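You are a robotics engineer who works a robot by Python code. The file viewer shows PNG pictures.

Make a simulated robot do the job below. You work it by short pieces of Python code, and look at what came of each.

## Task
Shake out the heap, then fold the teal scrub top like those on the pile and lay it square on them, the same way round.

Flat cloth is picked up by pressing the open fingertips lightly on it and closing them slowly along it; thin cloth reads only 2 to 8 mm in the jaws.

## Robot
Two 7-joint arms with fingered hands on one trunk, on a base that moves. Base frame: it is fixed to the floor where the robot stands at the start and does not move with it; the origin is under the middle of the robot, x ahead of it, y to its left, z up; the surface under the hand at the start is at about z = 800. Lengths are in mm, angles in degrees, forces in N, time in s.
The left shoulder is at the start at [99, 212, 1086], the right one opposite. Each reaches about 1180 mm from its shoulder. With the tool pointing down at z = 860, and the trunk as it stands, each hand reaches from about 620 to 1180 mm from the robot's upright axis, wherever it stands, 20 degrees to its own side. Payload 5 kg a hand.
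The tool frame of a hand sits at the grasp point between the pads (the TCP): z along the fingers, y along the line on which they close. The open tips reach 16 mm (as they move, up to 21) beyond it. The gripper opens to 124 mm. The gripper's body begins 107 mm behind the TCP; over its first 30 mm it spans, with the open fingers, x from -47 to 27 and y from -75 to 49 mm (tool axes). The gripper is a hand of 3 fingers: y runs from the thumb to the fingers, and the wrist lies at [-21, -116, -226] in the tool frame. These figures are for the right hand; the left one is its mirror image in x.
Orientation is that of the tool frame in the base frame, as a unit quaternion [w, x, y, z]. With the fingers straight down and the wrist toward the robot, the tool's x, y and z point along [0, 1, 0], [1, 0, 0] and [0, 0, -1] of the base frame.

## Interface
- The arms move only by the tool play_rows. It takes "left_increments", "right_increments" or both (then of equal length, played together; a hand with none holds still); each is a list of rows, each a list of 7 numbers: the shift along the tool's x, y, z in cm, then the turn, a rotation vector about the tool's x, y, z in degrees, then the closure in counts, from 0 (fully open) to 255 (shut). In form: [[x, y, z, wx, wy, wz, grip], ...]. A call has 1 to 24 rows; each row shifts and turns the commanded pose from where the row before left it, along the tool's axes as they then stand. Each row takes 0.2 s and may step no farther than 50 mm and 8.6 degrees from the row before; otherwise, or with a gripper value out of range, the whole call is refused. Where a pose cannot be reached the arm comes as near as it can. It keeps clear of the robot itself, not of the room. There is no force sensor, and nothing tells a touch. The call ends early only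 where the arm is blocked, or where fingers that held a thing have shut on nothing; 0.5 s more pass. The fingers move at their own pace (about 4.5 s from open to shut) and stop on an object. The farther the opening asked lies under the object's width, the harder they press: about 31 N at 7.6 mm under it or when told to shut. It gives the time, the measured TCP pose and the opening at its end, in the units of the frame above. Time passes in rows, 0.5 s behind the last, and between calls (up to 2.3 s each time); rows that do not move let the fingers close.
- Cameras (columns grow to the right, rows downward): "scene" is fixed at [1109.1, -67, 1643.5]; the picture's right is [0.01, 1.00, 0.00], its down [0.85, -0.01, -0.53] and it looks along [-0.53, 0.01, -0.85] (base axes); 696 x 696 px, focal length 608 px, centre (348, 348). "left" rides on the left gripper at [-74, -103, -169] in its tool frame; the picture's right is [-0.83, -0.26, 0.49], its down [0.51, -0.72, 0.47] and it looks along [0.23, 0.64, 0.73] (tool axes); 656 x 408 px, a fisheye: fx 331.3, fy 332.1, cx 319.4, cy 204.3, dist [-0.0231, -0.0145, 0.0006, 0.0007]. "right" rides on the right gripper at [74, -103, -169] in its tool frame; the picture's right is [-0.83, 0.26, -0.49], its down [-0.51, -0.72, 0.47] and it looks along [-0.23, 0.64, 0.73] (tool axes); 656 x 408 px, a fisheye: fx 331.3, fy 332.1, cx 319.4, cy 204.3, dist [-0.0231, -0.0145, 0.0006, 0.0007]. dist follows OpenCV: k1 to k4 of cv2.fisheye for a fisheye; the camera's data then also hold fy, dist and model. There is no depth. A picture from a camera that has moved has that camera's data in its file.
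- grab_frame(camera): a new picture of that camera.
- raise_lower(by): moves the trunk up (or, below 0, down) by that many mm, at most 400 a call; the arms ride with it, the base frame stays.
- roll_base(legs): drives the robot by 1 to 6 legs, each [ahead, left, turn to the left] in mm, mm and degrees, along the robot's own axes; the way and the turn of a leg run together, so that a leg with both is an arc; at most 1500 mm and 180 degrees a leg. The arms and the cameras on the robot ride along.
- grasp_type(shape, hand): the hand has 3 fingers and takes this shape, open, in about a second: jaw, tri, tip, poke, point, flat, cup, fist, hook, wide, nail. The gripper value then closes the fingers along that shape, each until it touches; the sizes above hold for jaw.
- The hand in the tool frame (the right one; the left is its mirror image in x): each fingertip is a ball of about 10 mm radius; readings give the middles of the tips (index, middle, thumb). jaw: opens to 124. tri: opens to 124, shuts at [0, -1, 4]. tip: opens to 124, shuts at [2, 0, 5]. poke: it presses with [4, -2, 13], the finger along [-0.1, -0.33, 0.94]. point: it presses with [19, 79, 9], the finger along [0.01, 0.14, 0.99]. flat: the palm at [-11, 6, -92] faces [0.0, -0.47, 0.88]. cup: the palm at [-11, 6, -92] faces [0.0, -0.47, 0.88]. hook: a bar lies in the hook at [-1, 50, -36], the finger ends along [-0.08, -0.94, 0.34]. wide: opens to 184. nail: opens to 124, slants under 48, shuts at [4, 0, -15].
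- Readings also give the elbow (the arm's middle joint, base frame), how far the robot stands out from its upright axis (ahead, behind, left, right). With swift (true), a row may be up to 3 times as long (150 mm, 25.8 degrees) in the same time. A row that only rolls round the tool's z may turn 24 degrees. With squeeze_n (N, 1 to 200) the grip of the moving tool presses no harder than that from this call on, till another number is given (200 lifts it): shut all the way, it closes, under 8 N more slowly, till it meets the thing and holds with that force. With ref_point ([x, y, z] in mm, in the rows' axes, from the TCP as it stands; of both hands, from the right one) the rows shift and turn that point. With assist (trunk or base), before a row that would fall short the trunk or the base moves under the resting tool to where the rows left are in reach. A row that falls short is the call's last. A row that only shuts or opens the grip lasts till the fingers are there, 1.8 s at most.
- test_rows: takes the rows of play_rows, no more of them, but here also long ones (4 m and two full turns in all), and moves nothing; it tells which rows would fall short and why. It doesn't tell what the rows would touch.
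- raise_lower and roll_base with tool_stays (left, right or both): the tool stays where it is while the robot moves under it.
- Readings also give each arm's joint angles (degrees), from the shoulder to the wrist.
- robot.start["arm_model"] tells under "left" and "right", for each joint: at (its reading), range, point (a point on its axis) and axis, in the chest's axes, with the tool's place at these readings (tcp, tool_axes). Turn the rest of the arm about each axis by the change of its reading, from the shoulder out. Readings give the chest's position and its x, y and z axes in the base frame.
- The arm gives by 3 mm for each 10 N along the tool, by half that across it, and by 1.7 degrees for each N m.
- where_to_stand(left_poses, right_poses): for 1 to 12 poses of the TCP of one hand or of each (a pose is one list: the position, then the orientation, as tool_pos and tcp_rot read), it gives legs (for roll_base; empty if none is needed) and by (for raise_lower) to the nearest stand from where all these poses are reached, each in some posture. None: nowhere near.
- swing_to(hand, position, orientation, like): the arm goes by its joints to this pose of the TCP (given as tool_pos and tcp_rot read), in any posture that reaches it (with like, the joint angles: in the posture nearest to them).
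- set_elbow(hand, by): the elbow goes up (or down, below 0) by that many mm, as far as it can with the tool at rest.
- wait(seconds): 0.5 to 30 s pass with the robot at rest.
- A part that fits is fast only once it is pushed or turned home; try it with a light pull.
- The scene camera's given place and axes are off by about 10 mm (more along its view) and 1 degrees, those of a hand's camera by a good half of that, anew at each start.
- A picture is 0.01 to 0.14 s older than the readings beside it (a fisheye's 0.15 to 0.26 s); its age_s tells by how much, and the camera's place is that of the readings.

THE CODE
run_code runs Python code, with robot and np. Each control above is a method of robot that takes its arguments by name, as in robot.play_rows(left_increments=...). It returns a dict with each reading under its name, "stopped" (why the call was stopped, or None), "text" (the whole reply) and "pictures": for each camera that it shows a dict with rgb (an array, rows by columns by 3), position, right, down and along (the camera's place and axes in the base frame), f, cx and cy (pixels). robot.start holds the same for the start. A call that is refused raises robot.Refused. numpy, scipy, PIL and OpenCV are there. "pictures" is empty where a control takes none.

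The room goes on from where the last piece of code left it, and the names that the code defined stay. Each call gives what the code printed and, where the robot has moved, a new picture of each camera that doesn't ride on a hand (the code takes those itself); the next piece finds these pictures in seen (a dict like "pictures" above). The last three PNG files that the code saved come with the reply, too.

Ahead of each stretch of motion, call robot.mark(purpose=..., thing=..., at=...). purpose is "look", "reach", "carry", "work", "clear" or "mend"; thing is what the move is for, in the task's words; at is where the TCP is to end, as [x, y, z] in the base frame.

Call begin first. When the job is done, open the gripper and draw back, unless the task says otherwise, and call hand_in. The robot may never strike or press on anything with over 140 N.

Request:
begin()

```text
The code runs in /workdir/runs/start0.
time_s: 0.0
left_tool_pos: [634.7, 254.4, 1133.8]
left_tcp_rot: [0.0, 0.705, 0.709, -0.002]
left_opening: 123.9
left_shape: jaw
left_fingertips: [[-8.8, 71.8, 4.4], [16.9, 71.5, 4.8], [0.4, -72.1, 1.8]]
left_joint angles: [139.5, 63.1, -66.6, 122.6, 82.4, -97.4, 57.2]
left_elbow: [335.1, 624.1, 1155.9]
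right_tool_pos: [712.2, -363.9, 1105.0]
right_tcp_rot: [0.002, 0.706, 0.708, -0.001]
right_opening: 123.7
right_shape: jaw
right_fingertips: [[9.0, 70.6, 4.1], [-16.2, 72.3, 4.2], [0.3, -72.5, 2.1]]
right_joint angles: [17.1, 121.4, 32.2, 111.2, 97.2, -58.5, 41.6]
right_elbow: [215.0, -609.8, 1327.0]
trunk travel left (down, up): [-274.0, 289.0]
robot x, y, heading: [0.5, 1.7, 0.1]
stands out: [810.0, 300.0, 710.0, 710.0]
chest position: [83.1, 0.2, 1097.7]
chest axes: [[0.8071, 0.0, -0.5904], [0.0, 1.0, 0.0], [0.5904, 0.0, 0.8071]]
at 0 s; pictures: scene
```

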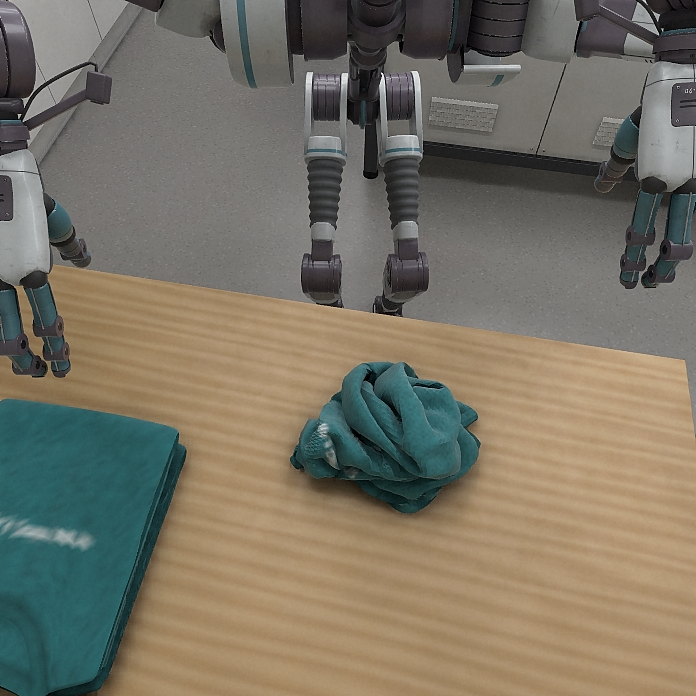

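```python
from PIL import Image
import cv2, json
print(robot.start.keys())
print(robot.start['text'])
print(robot.start['arm_model'])
P={}
for c in ['scene','left','right']:
    r=robot.grab_frame(camera=c)
    p=r['pictures'][c]; P[c]=p
    print({k:v for k,v in p.items() if k!='rgb'})
    im=Image.fromarray(p['rgb']); im=im.resize((im.width*2,im.height*2),Image.LANCZOS); im.save(f'{c}.png')
```

```text
dict_keys(['stopped', 'text', 'time_s', 'left_tool_pos', 'left_tcp_rot', 'left_opening', 'left_shape', 'left_fingertips', 'left_joint angles', 'left_elbow', 'right_tool_pos', 'right_tcp_rot', 'right_opening', 'right_shape', 'right_fingertips', 'right_joint angles', 'right_elbow', 'trunk travel left (down, up)', 'robot x, y, heading', 'stands out', 'chest position', 'chest axes', 'pictures', 'arm_model'])
time_s: 0.0
left_tool_pos: [634.7, 254.4, 1133.8]
left_tcp_rot: [0.0, 0.705, 0.709, -0.002]
left_opening: 123.9
left_shape: jaw
left_fingertips: [[-8.8, 71.8, 4.4], [16.9, 71.5, 4.8], [0.4, -72.1, 1.8]]
left_joint angles: [139.5, 63.1, -66.6, 122.6, 82.4, -97.4, 57.2]
left_elbow: [335.1, 624.1, 1155.9]
right_tool_pos: [712.2, -363.9, 1105.0]
right_tcp_rot: [0.002, 0.706, 0.708, -0.001]
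right_opening: 123.7
right_shape: jaw
right_fingertips: [[9.0, 70.6, 4.1], [-16.2, 72.3, 4.2], [0.3, -72.5, 2.1]]
right_joint angles: [17.1, 121.4, 32.2, 111.2, 97.2, -58.5, 41.6]
right_elbow: [215.0, -609.8, 1327.0]
trunk travel left (down, up): [-274.0, 289.0]
robot x, y, heading: [0.5, 1.7, 0.1]
stands out: [810.0, 300.0, 710.0, 710.0]
chest position: [83.1, 0.2, 1097.7]
chest axes: [[0.8071, 0.0, -0.5904], [0.0, 1.0, 0.0], [0.5904, 0.0, 0.8071]]
{'left': {'at': [139.47, 63.11, -66.58, 122.58, 82.41, -97.44, 57.18], 'range': [[-66.0, 170.0], [-23.0, 147.0], [-147.0, 147.0], [2.0, 144.0], [-164.0, 164.0], [-115.0, 115.0], [-172.0, 172.0]], 'point': [[20.0, 127.9, 0.0], [20.0, 211.7, 0.0], [62.2, 339.7, 49.3], [168.8, 623.5, 196.0], [187.2, 525.2, 302.1], [197.8, 276.0, 469.3], [250.4, 276.0, 453.2]], 'axis': [[0.0, -1.0, 0.0], [-0.76, 0.0, 0.6499], [-0.2939, -0.8919, -0.3437], [0.9278, -0.1798, -0.3269], [-0.0353, 0.8299, -0.5568], [-0.2456, -0.5473, -0.8001], [-0.956, 0.0001, 0.2934]], 'slides': [False, False, False, False, False, False, False], 'tcp': [423.9, 254.3, 354.9], 'tool_axes': [[-0.0017, 1.0, -0.006], [0.8096, 0.0049, 0.5869], [0.5869, -0.0038, -0.8096]]}, 'right': {'at': [17.14, 121.41, 32.18, 111.16, 97.23, -58.45, 41.6], 'range': [[-66.0, 170.0], [-23.0, 147.0], [-147.0, 147.0], [2.0, 144.0], [-164.0, 164.0], [-115.0, 115.0], [-172.0, 172.0]], 'point': [[20.0, -128.0, 0.0], [20.0, -211.7, 0.0], [-2.1, -334.2, 71.5], [-29.3, -610.1, 262.8], [71.1, -555.0, 353.0], [276.7, -384.7, 490.6], [329.4, -384.8, 474.8]], 'axis': [[0.0, -1.0, 0.0], [-0.9556, 0.0, -0.2948], [-0.1536, -0.8535, 0.498], [-0.7219, 0.4411, 0.5333], [0.6847, 0.5669, 0.458], [0.1903, -0.7458, 0.6384], [0.9578, -0.0016, -0.2875]], 'slides': [False, False, False, False, False, False, False],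 'tcp': [503.5, -363.9, 377.3], 'tool_axes': [[0.0007, 1.0, -0.0034], [0.806, 0.0014, 0.5919], [0.5919, -0.0031, -0.806]]}}
{'position': array([1109.1,  -67. , 1643.5]), 'right': array([0.0136, 0.9999, 0.    ]), 'down': array([ 0.848 , -0.0116, -0.5299]), 'along': array([-0.5298,  0.0072, -0.8481]), 'f': 608.1, 'cx': 348.0, 'cy': 348.0, 'age_s': 0.039}
{'position': array([ 532.6,  180.8, 1302.9]), 'right': array([-0.2605, -0.8335, -0.4872]), 'down': array([-0.7252,  0.5021, -0.4712]), 'along': array([ 0.6375,  0.2306, -0.7352]), 'f': 331.3, 'cx': 319.4, 'cy': 204.3, 'fy': 332.1, 'dist': array([-0.0231, -0.0145,  0.0006,  0.0007]), 'model': 'fisheye', 'age_s': 0.179}
{'position': array([ 608.6, -289.4, 1273.5]), 'right': array([ 0.2608, -0.8278,  0.4967]), 'down': array([-0.7203, -0.5093, -0.4708]), 'along': array([ 0.6428, -0.235 , -0.7292]), 'f': 331.3, 'cx': 319.4, 'cy': 204.3, 'fy': 332.1, 'dist': array([-0.0231, -0.0145,  0.0006,  0.0007]), 'model': 'fisheye', 'age_s': 0.224}
at 0 s; pictures: scene.png, left.png, right.png
```

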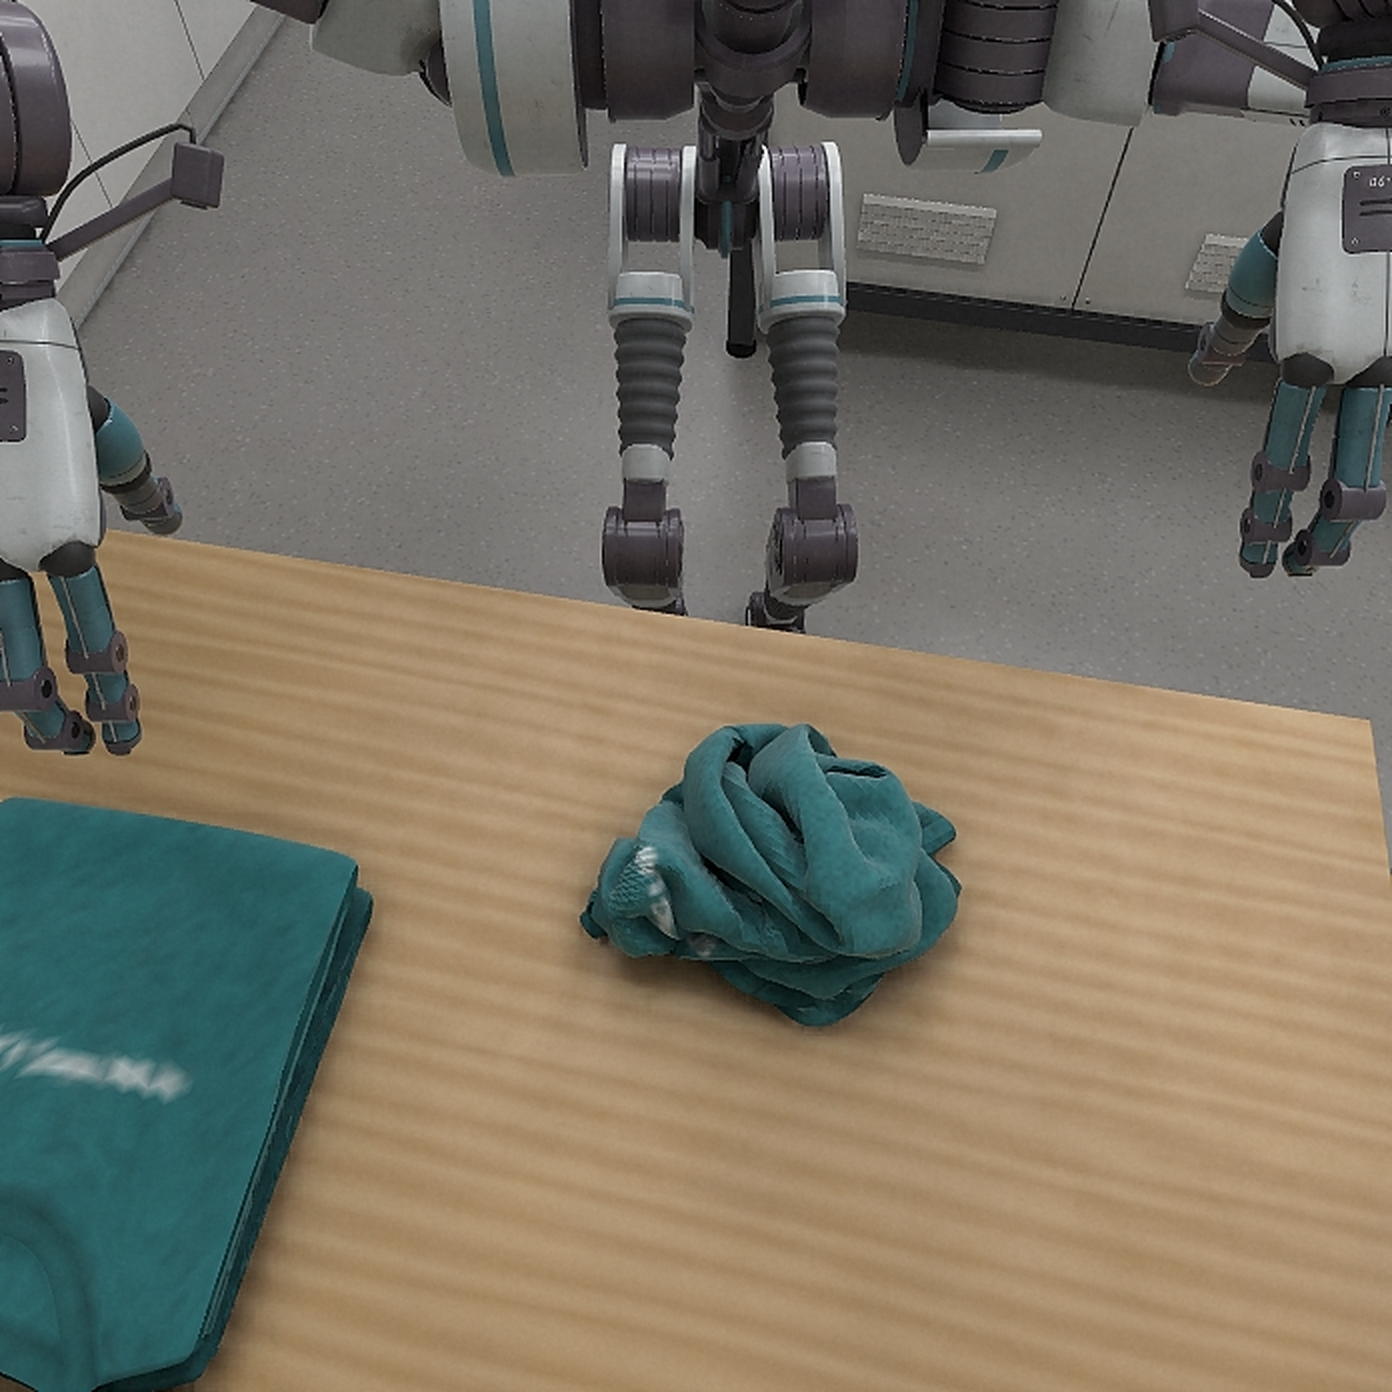

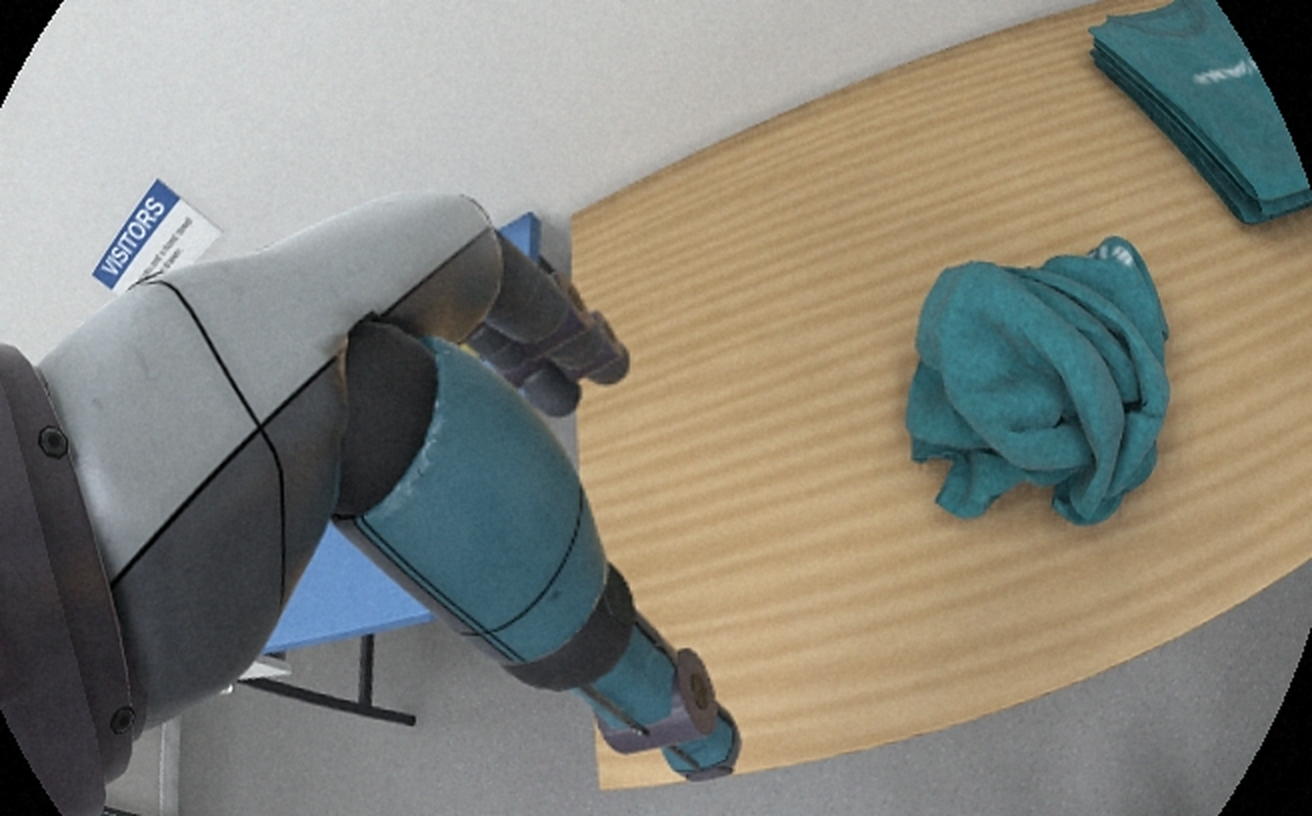

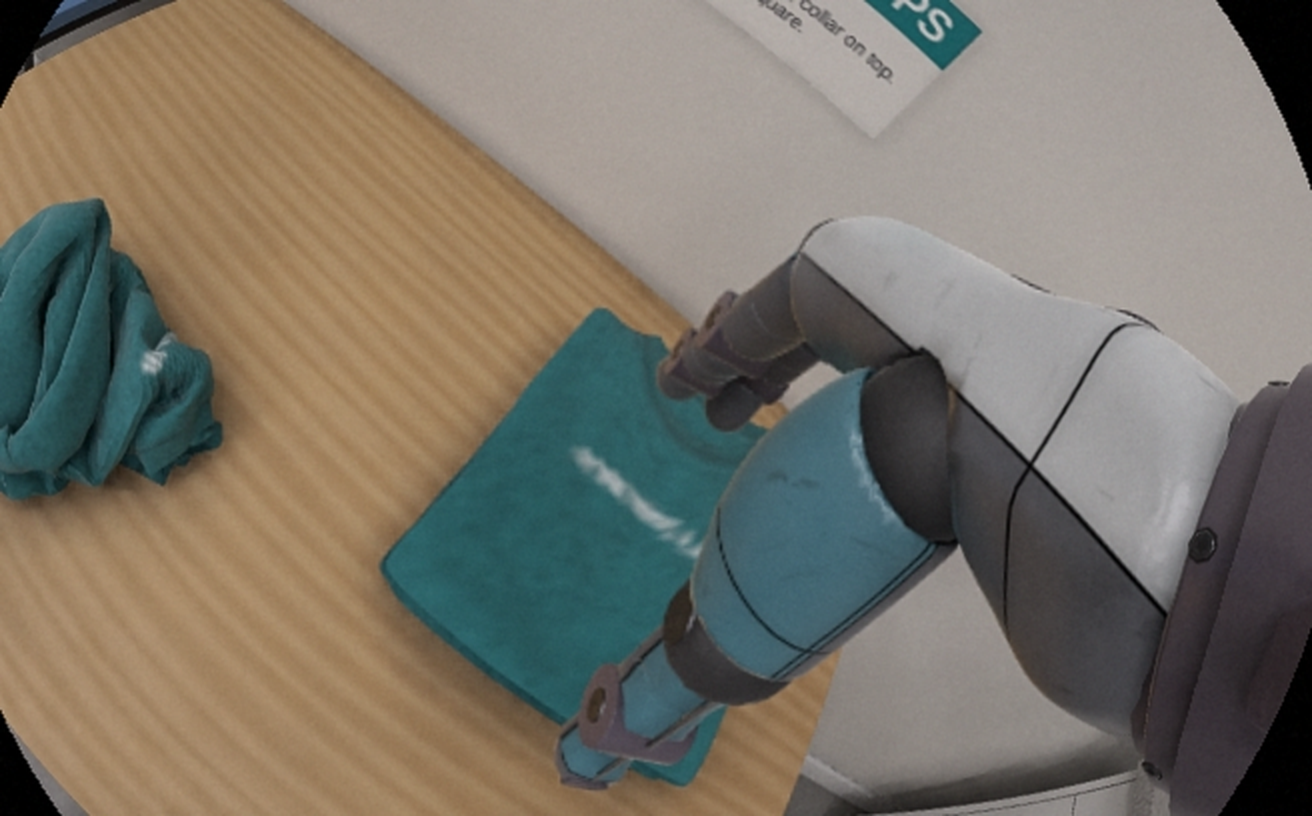

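```python
from scipy.spatial.transform import Rotation as Rot, Slerp
from PIL import ImageDraw
def camR(p): return np.array([p['right'],p['down'],p['along']],float)
def proj(p,X):
    X=np.asarray(X,float); d=(X-np.asarray(p['position']))@camR(p).T
    if p.get('model')=='fisheye':
        r=np.hypot(d[...,0],d[...,1]); th=np.arctan2(r,d[...,2]); k=p['dist']
        td=th*(1+k[0]*th**2+k[1]*th**4+k[2]*th**6+k[3]*th**8)
        s=td/np.maximum(r,1e-9)
        u=p['cx']+p['f']*d[...,0]*s; v=p['cy']+p['fy']*d[...,1]*s
        bad=th>1.35
    else:
        u=p['cx']+p['f']*d[...,0]/d[...,2]; v=p['cy']+p['f']*d[...,1]/d[...,2]; bad=d[...,2]<=0
    u=np.where(bad,-1e4,u)
    return np.stack([u,v],-1)
def ray(p,u,v):
    if p.get('model')=='fisheye':
        a=(u-p['cx'])/p['f']; b=(v-p['cy'])/p['fy']; td=np.hypot(a,b); th=td; k=p['dist']
        for _ in range(30): th=td/(1+k[0]*th**2+k[1]*th**4+k[2]*th**6+k[3]*th**8)
        d=np.array([a/max(td,1e-9)*np.sin(th),b/max(td,1e-9)*np.sin(th),np.cos(th)])
    else: d=np.array([(u-p['cx'])/p['f'],(v-p['cy'])/p['f'],1.])
    d=d@camR(p); return d/np.linalg.norm(d)
def onz(p,u,v,z=800):
    d=ray(p,u,v); o=np.asarray(p['position']); return o+d*(z-o[2])/d[2]
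def tri(*obs):
    A=np.zeros((3,3)); b=np.zeros(3); L=[]
    for p,u,v in obs:
        d=ray(p,u,v); o=np.asarray(p['position']); M=np.eye(3)-np.outer(d,d); A+=M; b+=M@o; L.append((M,o))
    X=np.linalg.solve(A,b); return X.round(1),[round(float(np.linalg.norm(M@(X-o))),1) for M,o in L]
def ortho(p,z=800,xr=(300,1400),yr=(-850,550),s=1.0,name=None,grid=100):
    xs=np.arange(xr[1],xr[0],-1/s); ys=np.arange(yr[1],yr[0],-1/s)
    X,Y=np.meshgrid(xs,ys,indexing='ij'); uv=proj(p,np.stack([X,Y,np.full_like(X,z)],-1)).astype(np.float32)
    o=cv2.remap(p['rgb'],uv[...,0],uv[...,1],cv2.INTER_CUBIC)
    im=Image.fromarray(o)
    if grid:
        d=ImageDraw.Draw(im,'RGBA')
        for x in range(int(np.ceil(xr[0]/grid))*grid,xr[1],grid):
            d.line([(0,(xr[1]-x)*s),(im.width,(xr[1]-x)*s)],fill=(255,255,0,70)); d.text((2,(xr[1]-x)*s-11),str(x),fill=(255,255,0,255))
        for y in range(int(np.ceil(yr[0]/grid))*grid,yr[1],grid):
            d.line([((yr[1]-y)*s,0),((yr[1]-y)*s,im.height)],fill=(255,255,0,70)); d.text(((yr[1]-y)*s+2,2),str(y),fill=(255,255,0,255))
    if name: im.save(name)
    return im
P0=dict(P)
for c in P: ortho(P[c],name=f'o_{c}.png',yr=(-950,550))
print('heap left cam', onz(P['left'],300,394), onz(P['scene'],685,360))
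print(tri((P['left'],300,394),(P['scene'],685,360)))
print('pile corner',tri((P['left'],630,98),(P['scene'],178,431),(P['right'],191,283)))
print('pile corner',tri((P['left'],547,16),(P['scene'],99,676),(P['right'],301,154)))
```

```text
heap left cam [623.56964341 486.28030174 800.        ] [612.43665934 484.2606031  800.        ]
(array([620.8, 476.1, 814.6]), [1.1, 1.1])
pile corner (array([ 749.8, -299.4,  857.7]), [2.6, 2.9, 4.8])
pile corner (array([1051.8, -355.2,  861.4]), [6.5, 7.0, 0.9])
at 0 s; pictures: o_scene.png, o_left.png, o_right.png
```

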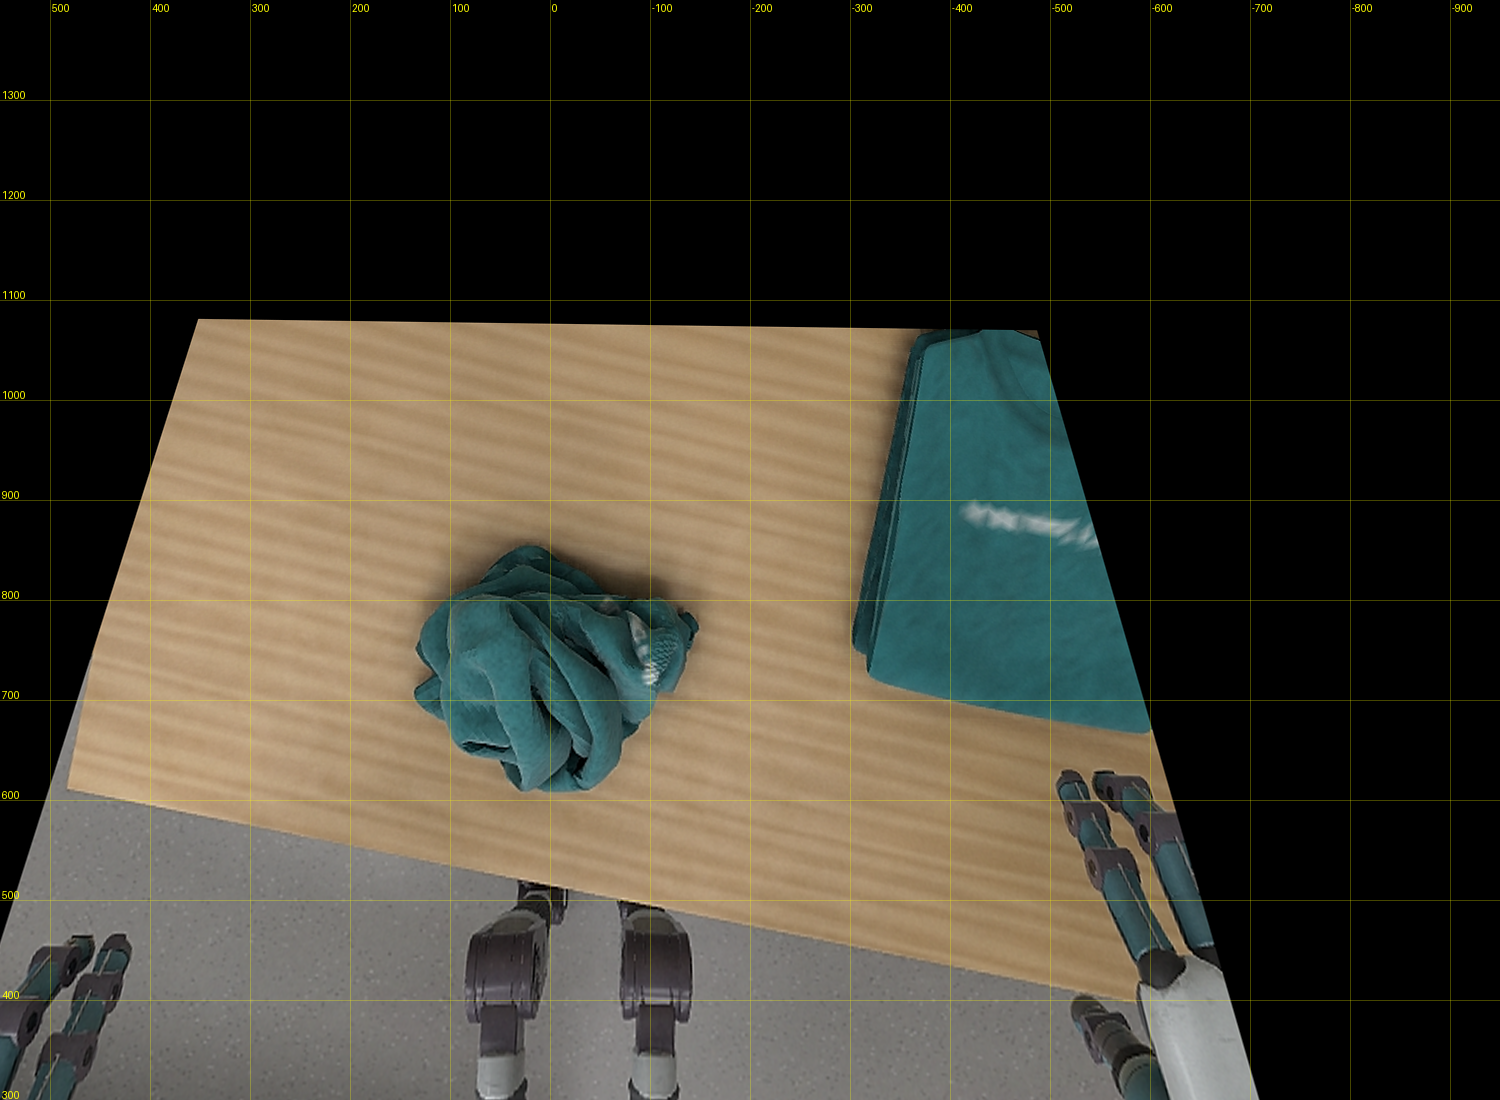

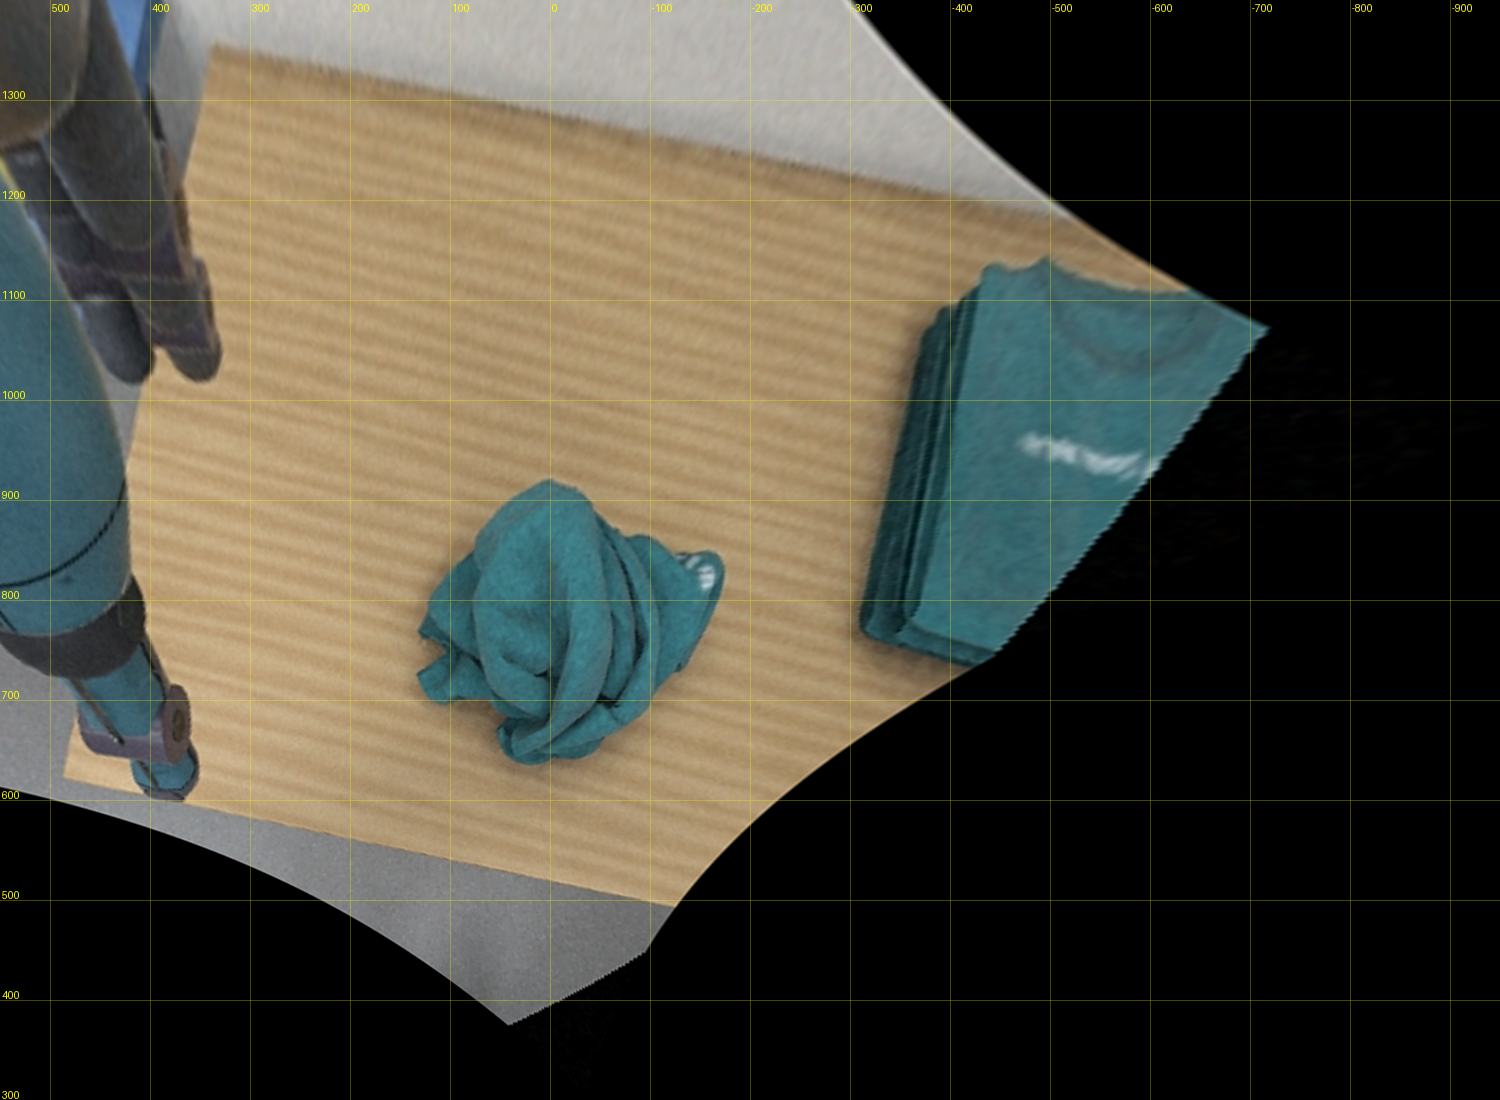

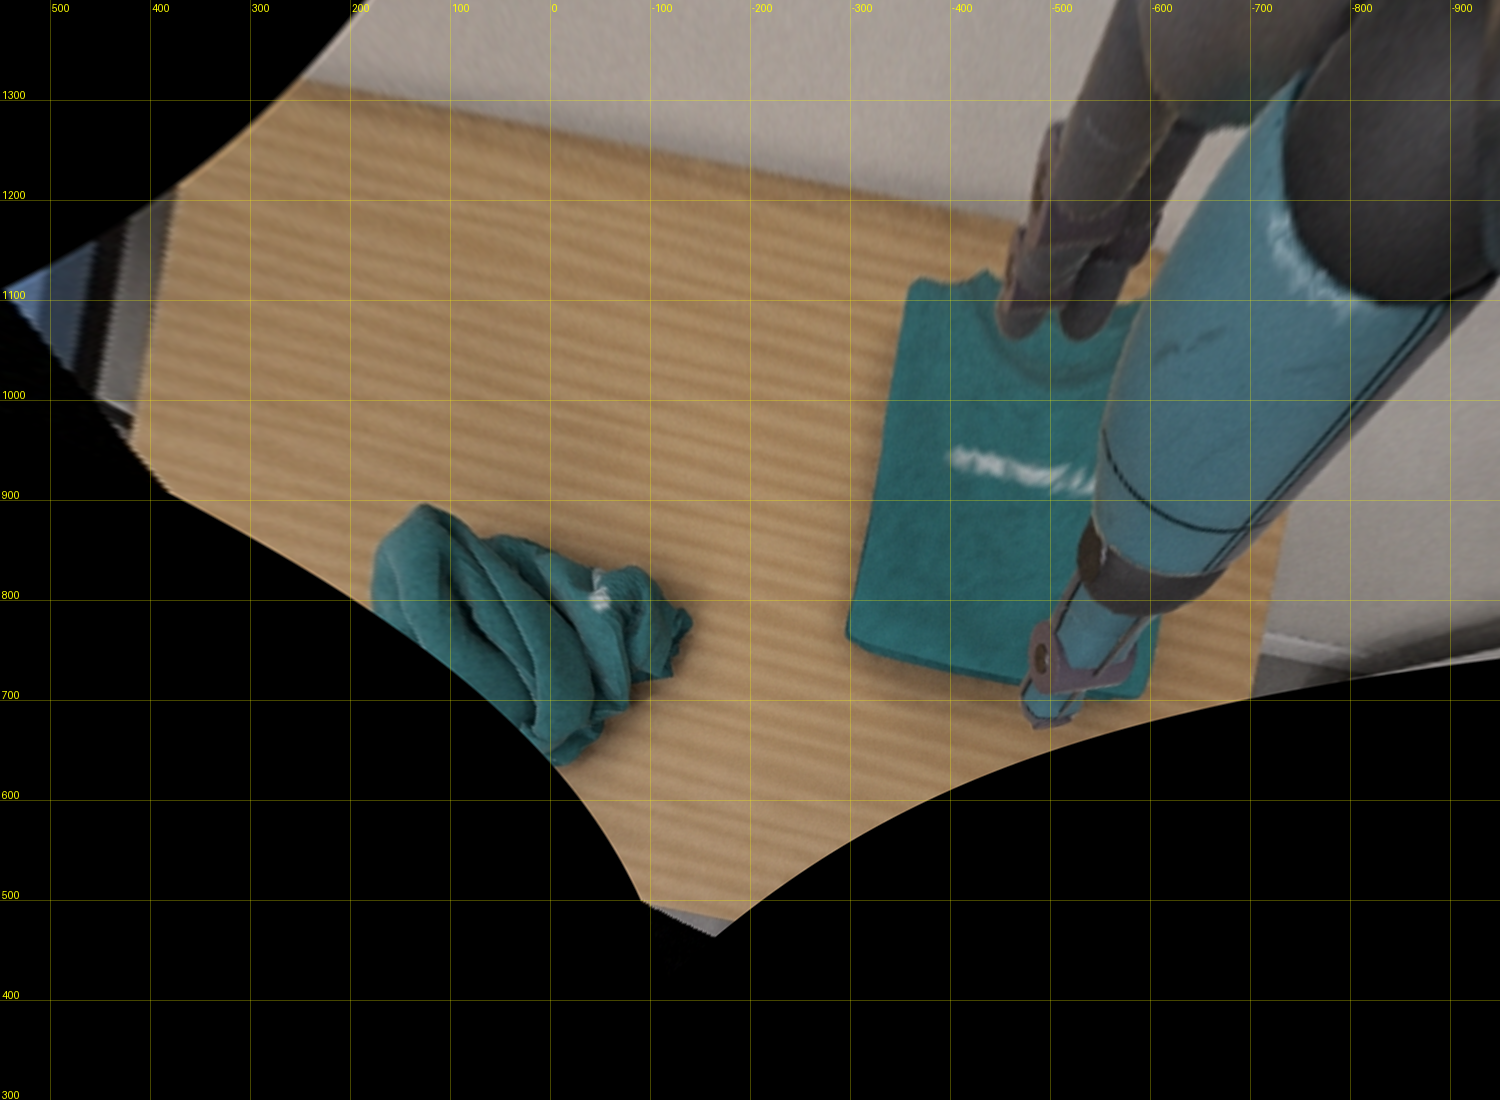

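```python
def crop(p,box,k=4,name='crop.png',gain=1.0,ticks=20):
    a=p['rgb'].astype(float)
    if gain!=1: a=255*(a/255)**(1/gain)
    im=Image.fromarray(a.clip(0,255).astype(np.uint8)).crop(box); im=im.resize((int(im.width*k),int(im.height*k)),Image.BICUBIC)
    d=ImageDraw.Draw(im,'RGBA')
    if ticks:
        for u in range((box[0]//ticks+1)*ticks,box[2],ticks):
            x=(u-box[0]+.5)*k; d.line([(x,0),(x,8)],fill=(255,255,0,255)); d.text((x+2,8),str(u),fill=(255,255,0,255))
        for v in range((box[1]//ticks+1)*ticks,box[3],ticks):
            y=(v-box[1]+.5)*k; d.line([(0,y),(8,y)],fill=(255,255,0,255)); d.text((10,y-5),str(v),fill=(255,255,0,255))
    if name: im.save(name)
    return im
def avg(c,n=6):
    ps=[robot.grab_frame(camera=c)['pictures'][c] for _ in range(n)]
    p=dict(ps[-1]); p['rgb']=np.mean([q['rgb'].astype(float) for q in ps],0).round().astype(np.uint8); return p
for c in P: P[c]=avg(c,4)
P0=dict(P)
crop(P['scene'],(275,345,495,525),6,'a.png',1.4)
crop(P['left'],(440,0,656,275),5,'b.png',1.4)
crop(P['scene'],(0,380,220,696),4,'c.png',1.6)
```

```text
at 0 s; pictures: a.png, b.png, c.png
```

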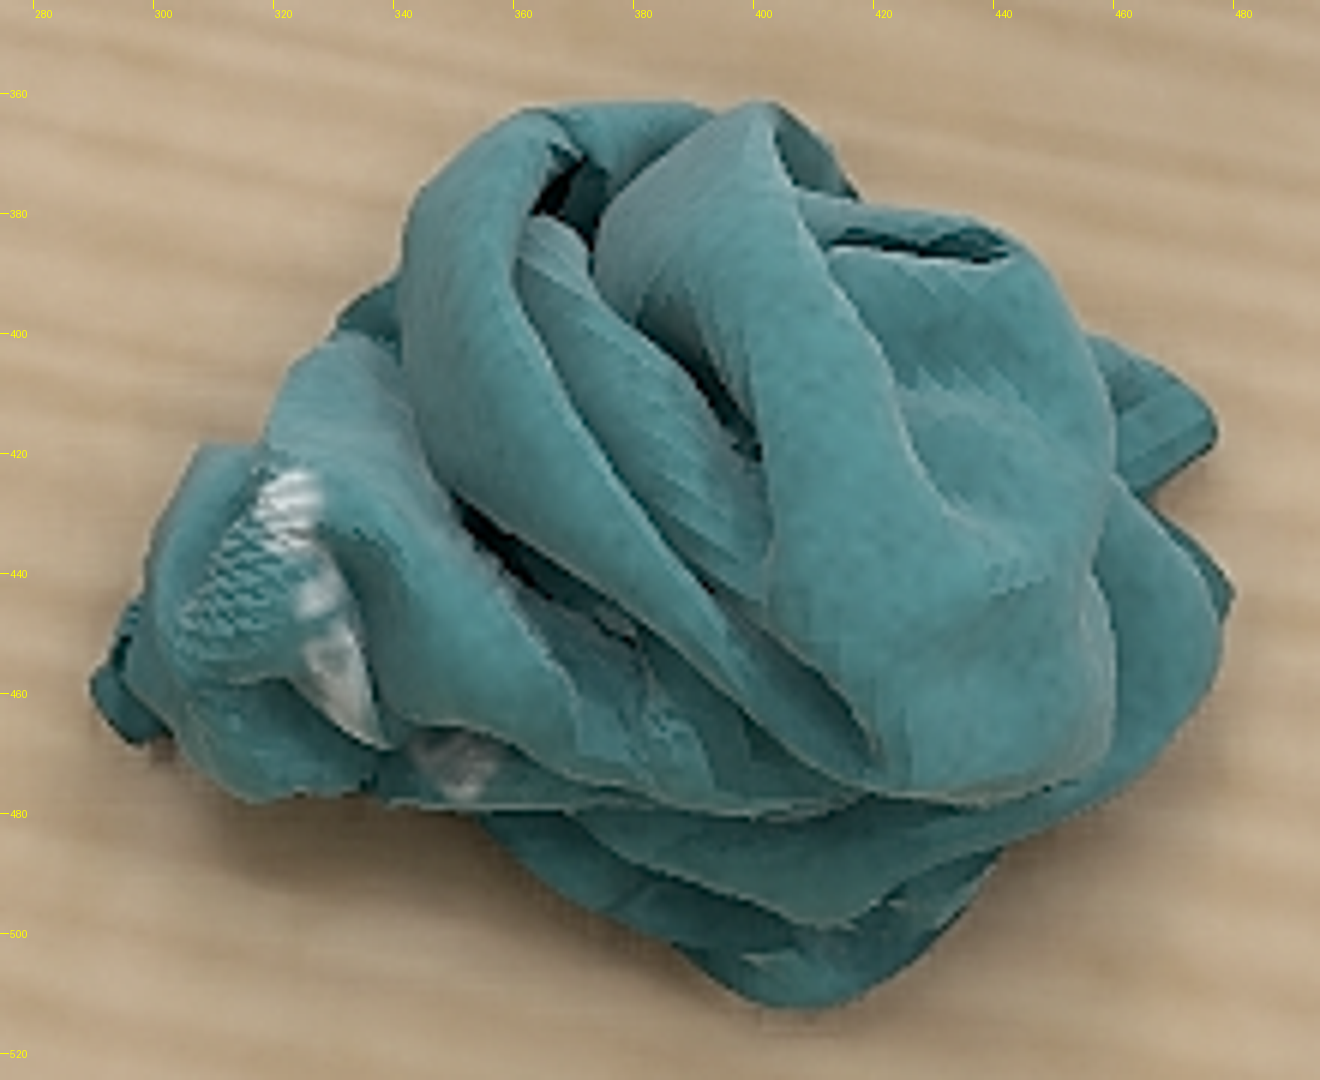

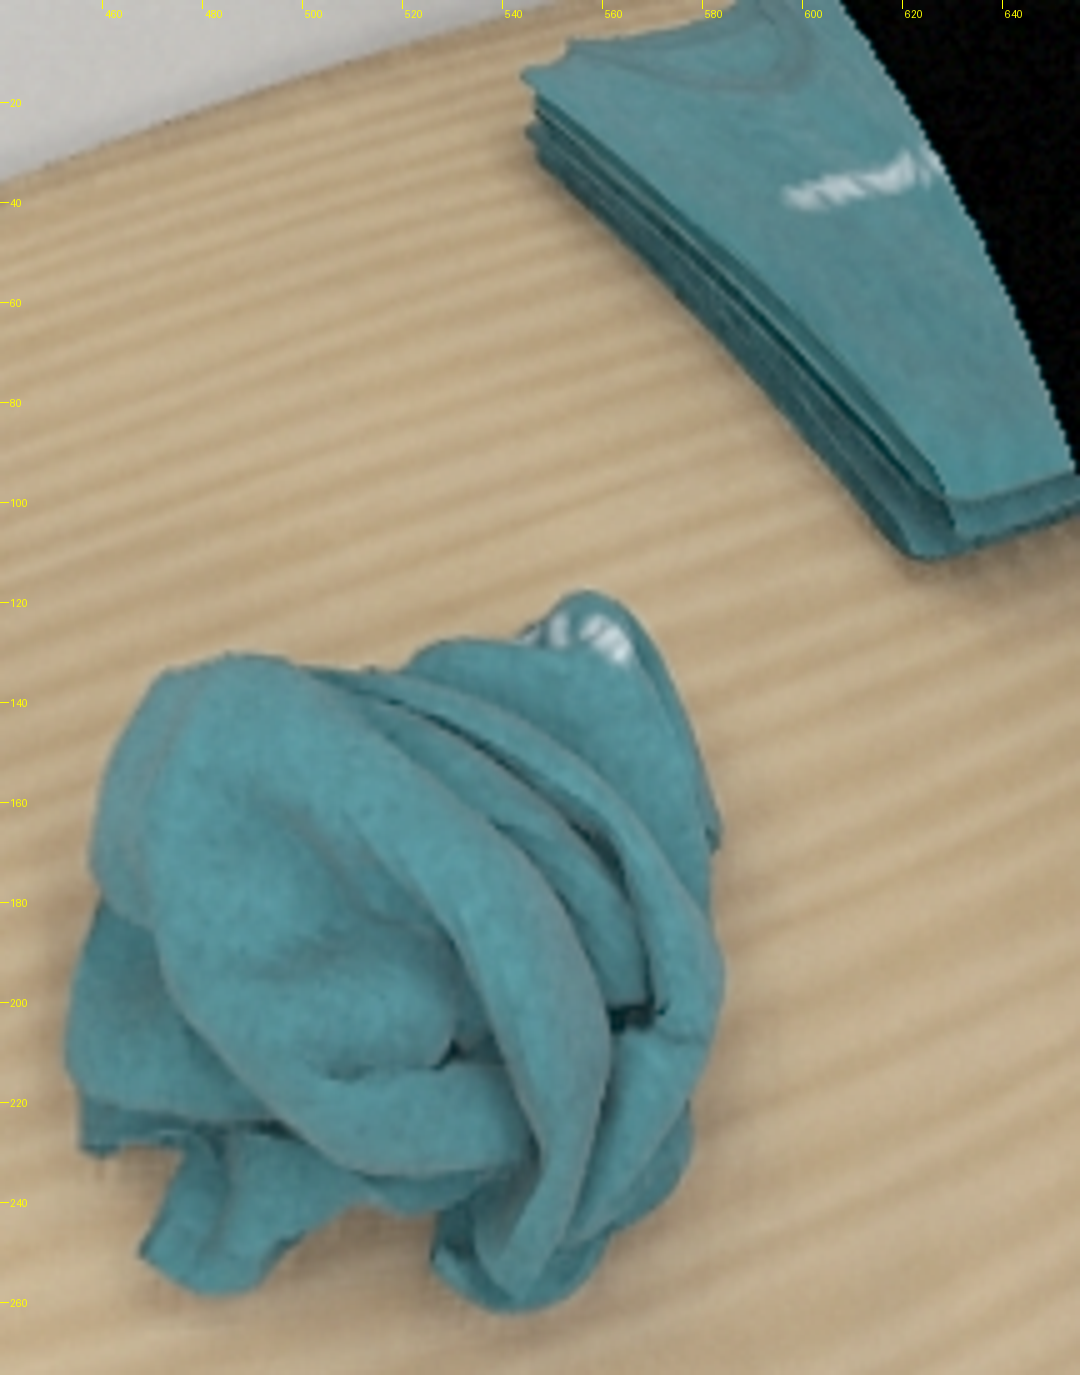

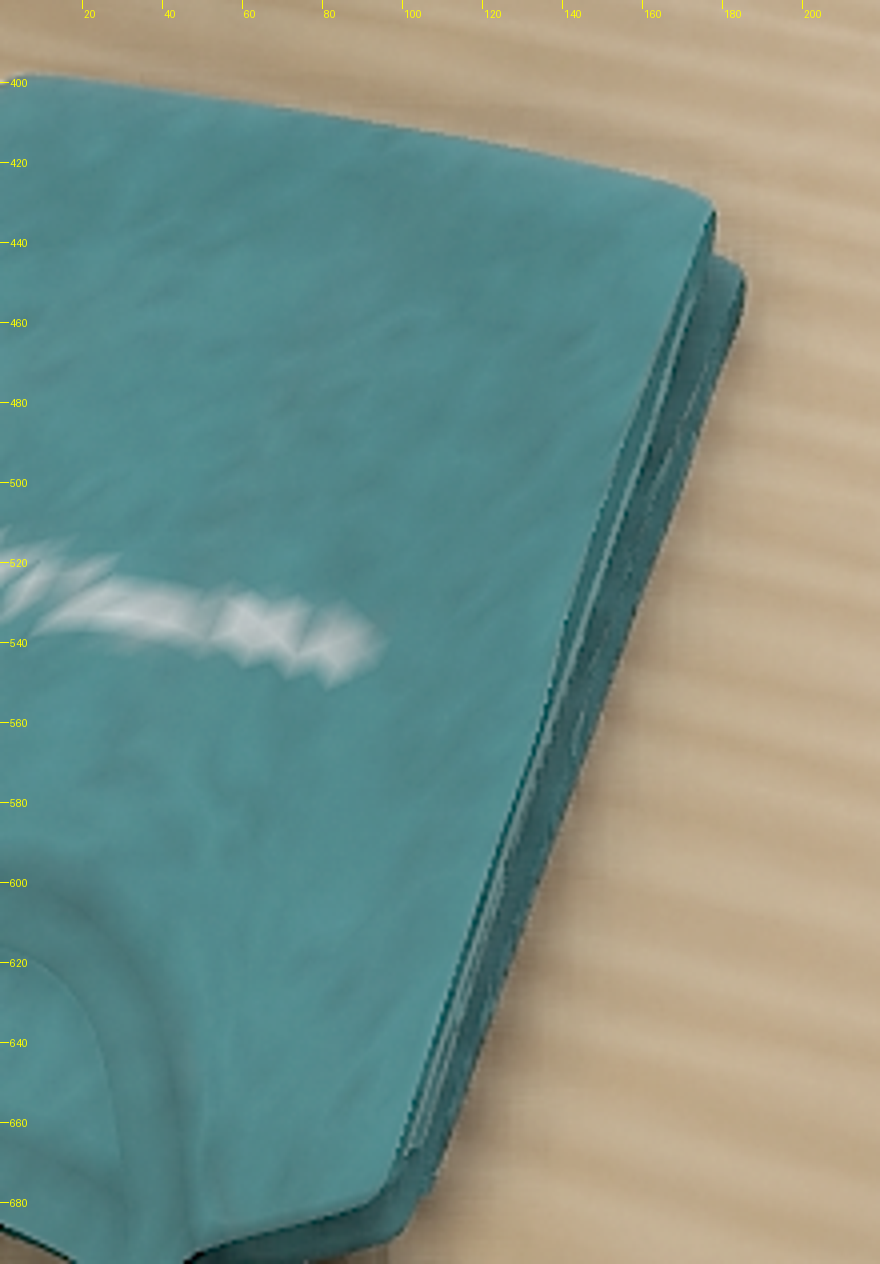

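```python
crop(P['right'],(0,90,130,260),7,'a.png',1.5)
def persp(p,look,up=(0,0,1),f=600,size=(900,900),name=None,gain=1.0):
    z=np.array(look,float)-p['position']; z/=np.linalg.norm(z); x=np.cross(z,up); x/=np.linalg.norm(x); y=np.cross(z,x)
    U,V=np.meshgrid(np.arange(size[0])-size[0]/2,np.arange(size[1])-size[1]/2)
    D=z+U[...,None]/f*x+V[...,None]/f*y
    uv=proj(p,p['position']+D*500).astype(np.float32)
    o=cv2.remap(p['rgb'],uv[...,0],uv[...,1],cv2.INTER_CUBIC)
    if gain!=1: o=(255*(o/255.)**(1/gain)).astype(np.uint8)
    q=dict(rgb=o,position=np.array(p['position']),right=x,down=y,along=z,f=f,cx=size[0]/2,cy=size[1]/2)
    if name: Image.fromarray(o).save(name)
    return q
d=ray(P['right'],430,30); print(d)
persp(P['right'],P['right']['position']+d*600,f=1200,name='b.png')
TH=np.radians(-11.2); eu=np.array([np.cos(TH),np.sin(TH),0]); ev=np.array([-np.sin(TH),np.cos(TH),0]); ez=np.array([0,0,1.])
def T(u,v,z): return u*eu+v*ev+z*ez
def uvz(X): X=np.asarray(X); return np.array([X@eu,X@ev,X[2]]).round(1)
o=P['right']['position']
for px in [(437,68),(490,15),(355,2)]:
    d=ray(P['right'],*px); print(uvz(o+d*(1265-o@eu)/(d@eu)))
print(tri((P['scene'],323,428),(P['left'],561,127),(P['right'],76,181)))
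print(tri((P['scene'],291,460),(P['right'],110,216)))
print(tri((P['scene'],477,416),(P['left'],468,250)))
```

```text
[ 0.95969182 -0.19855181 -0.19891906]
[1265.  -228.1 1102.1]
[1265.  -227.3 1251.9]
[1265.   -32.  1098.5]
(array([766.6, -95.5, 891.7]), [0.7, 3.9, 3.5])
(array([ 780.4, -143.4,  816.1]), [1.4, 1.4])
(array([717.7, 132.5, 820.4]), [1.8, 1.8])
at 0 s; pictures: a.png, b.png
```

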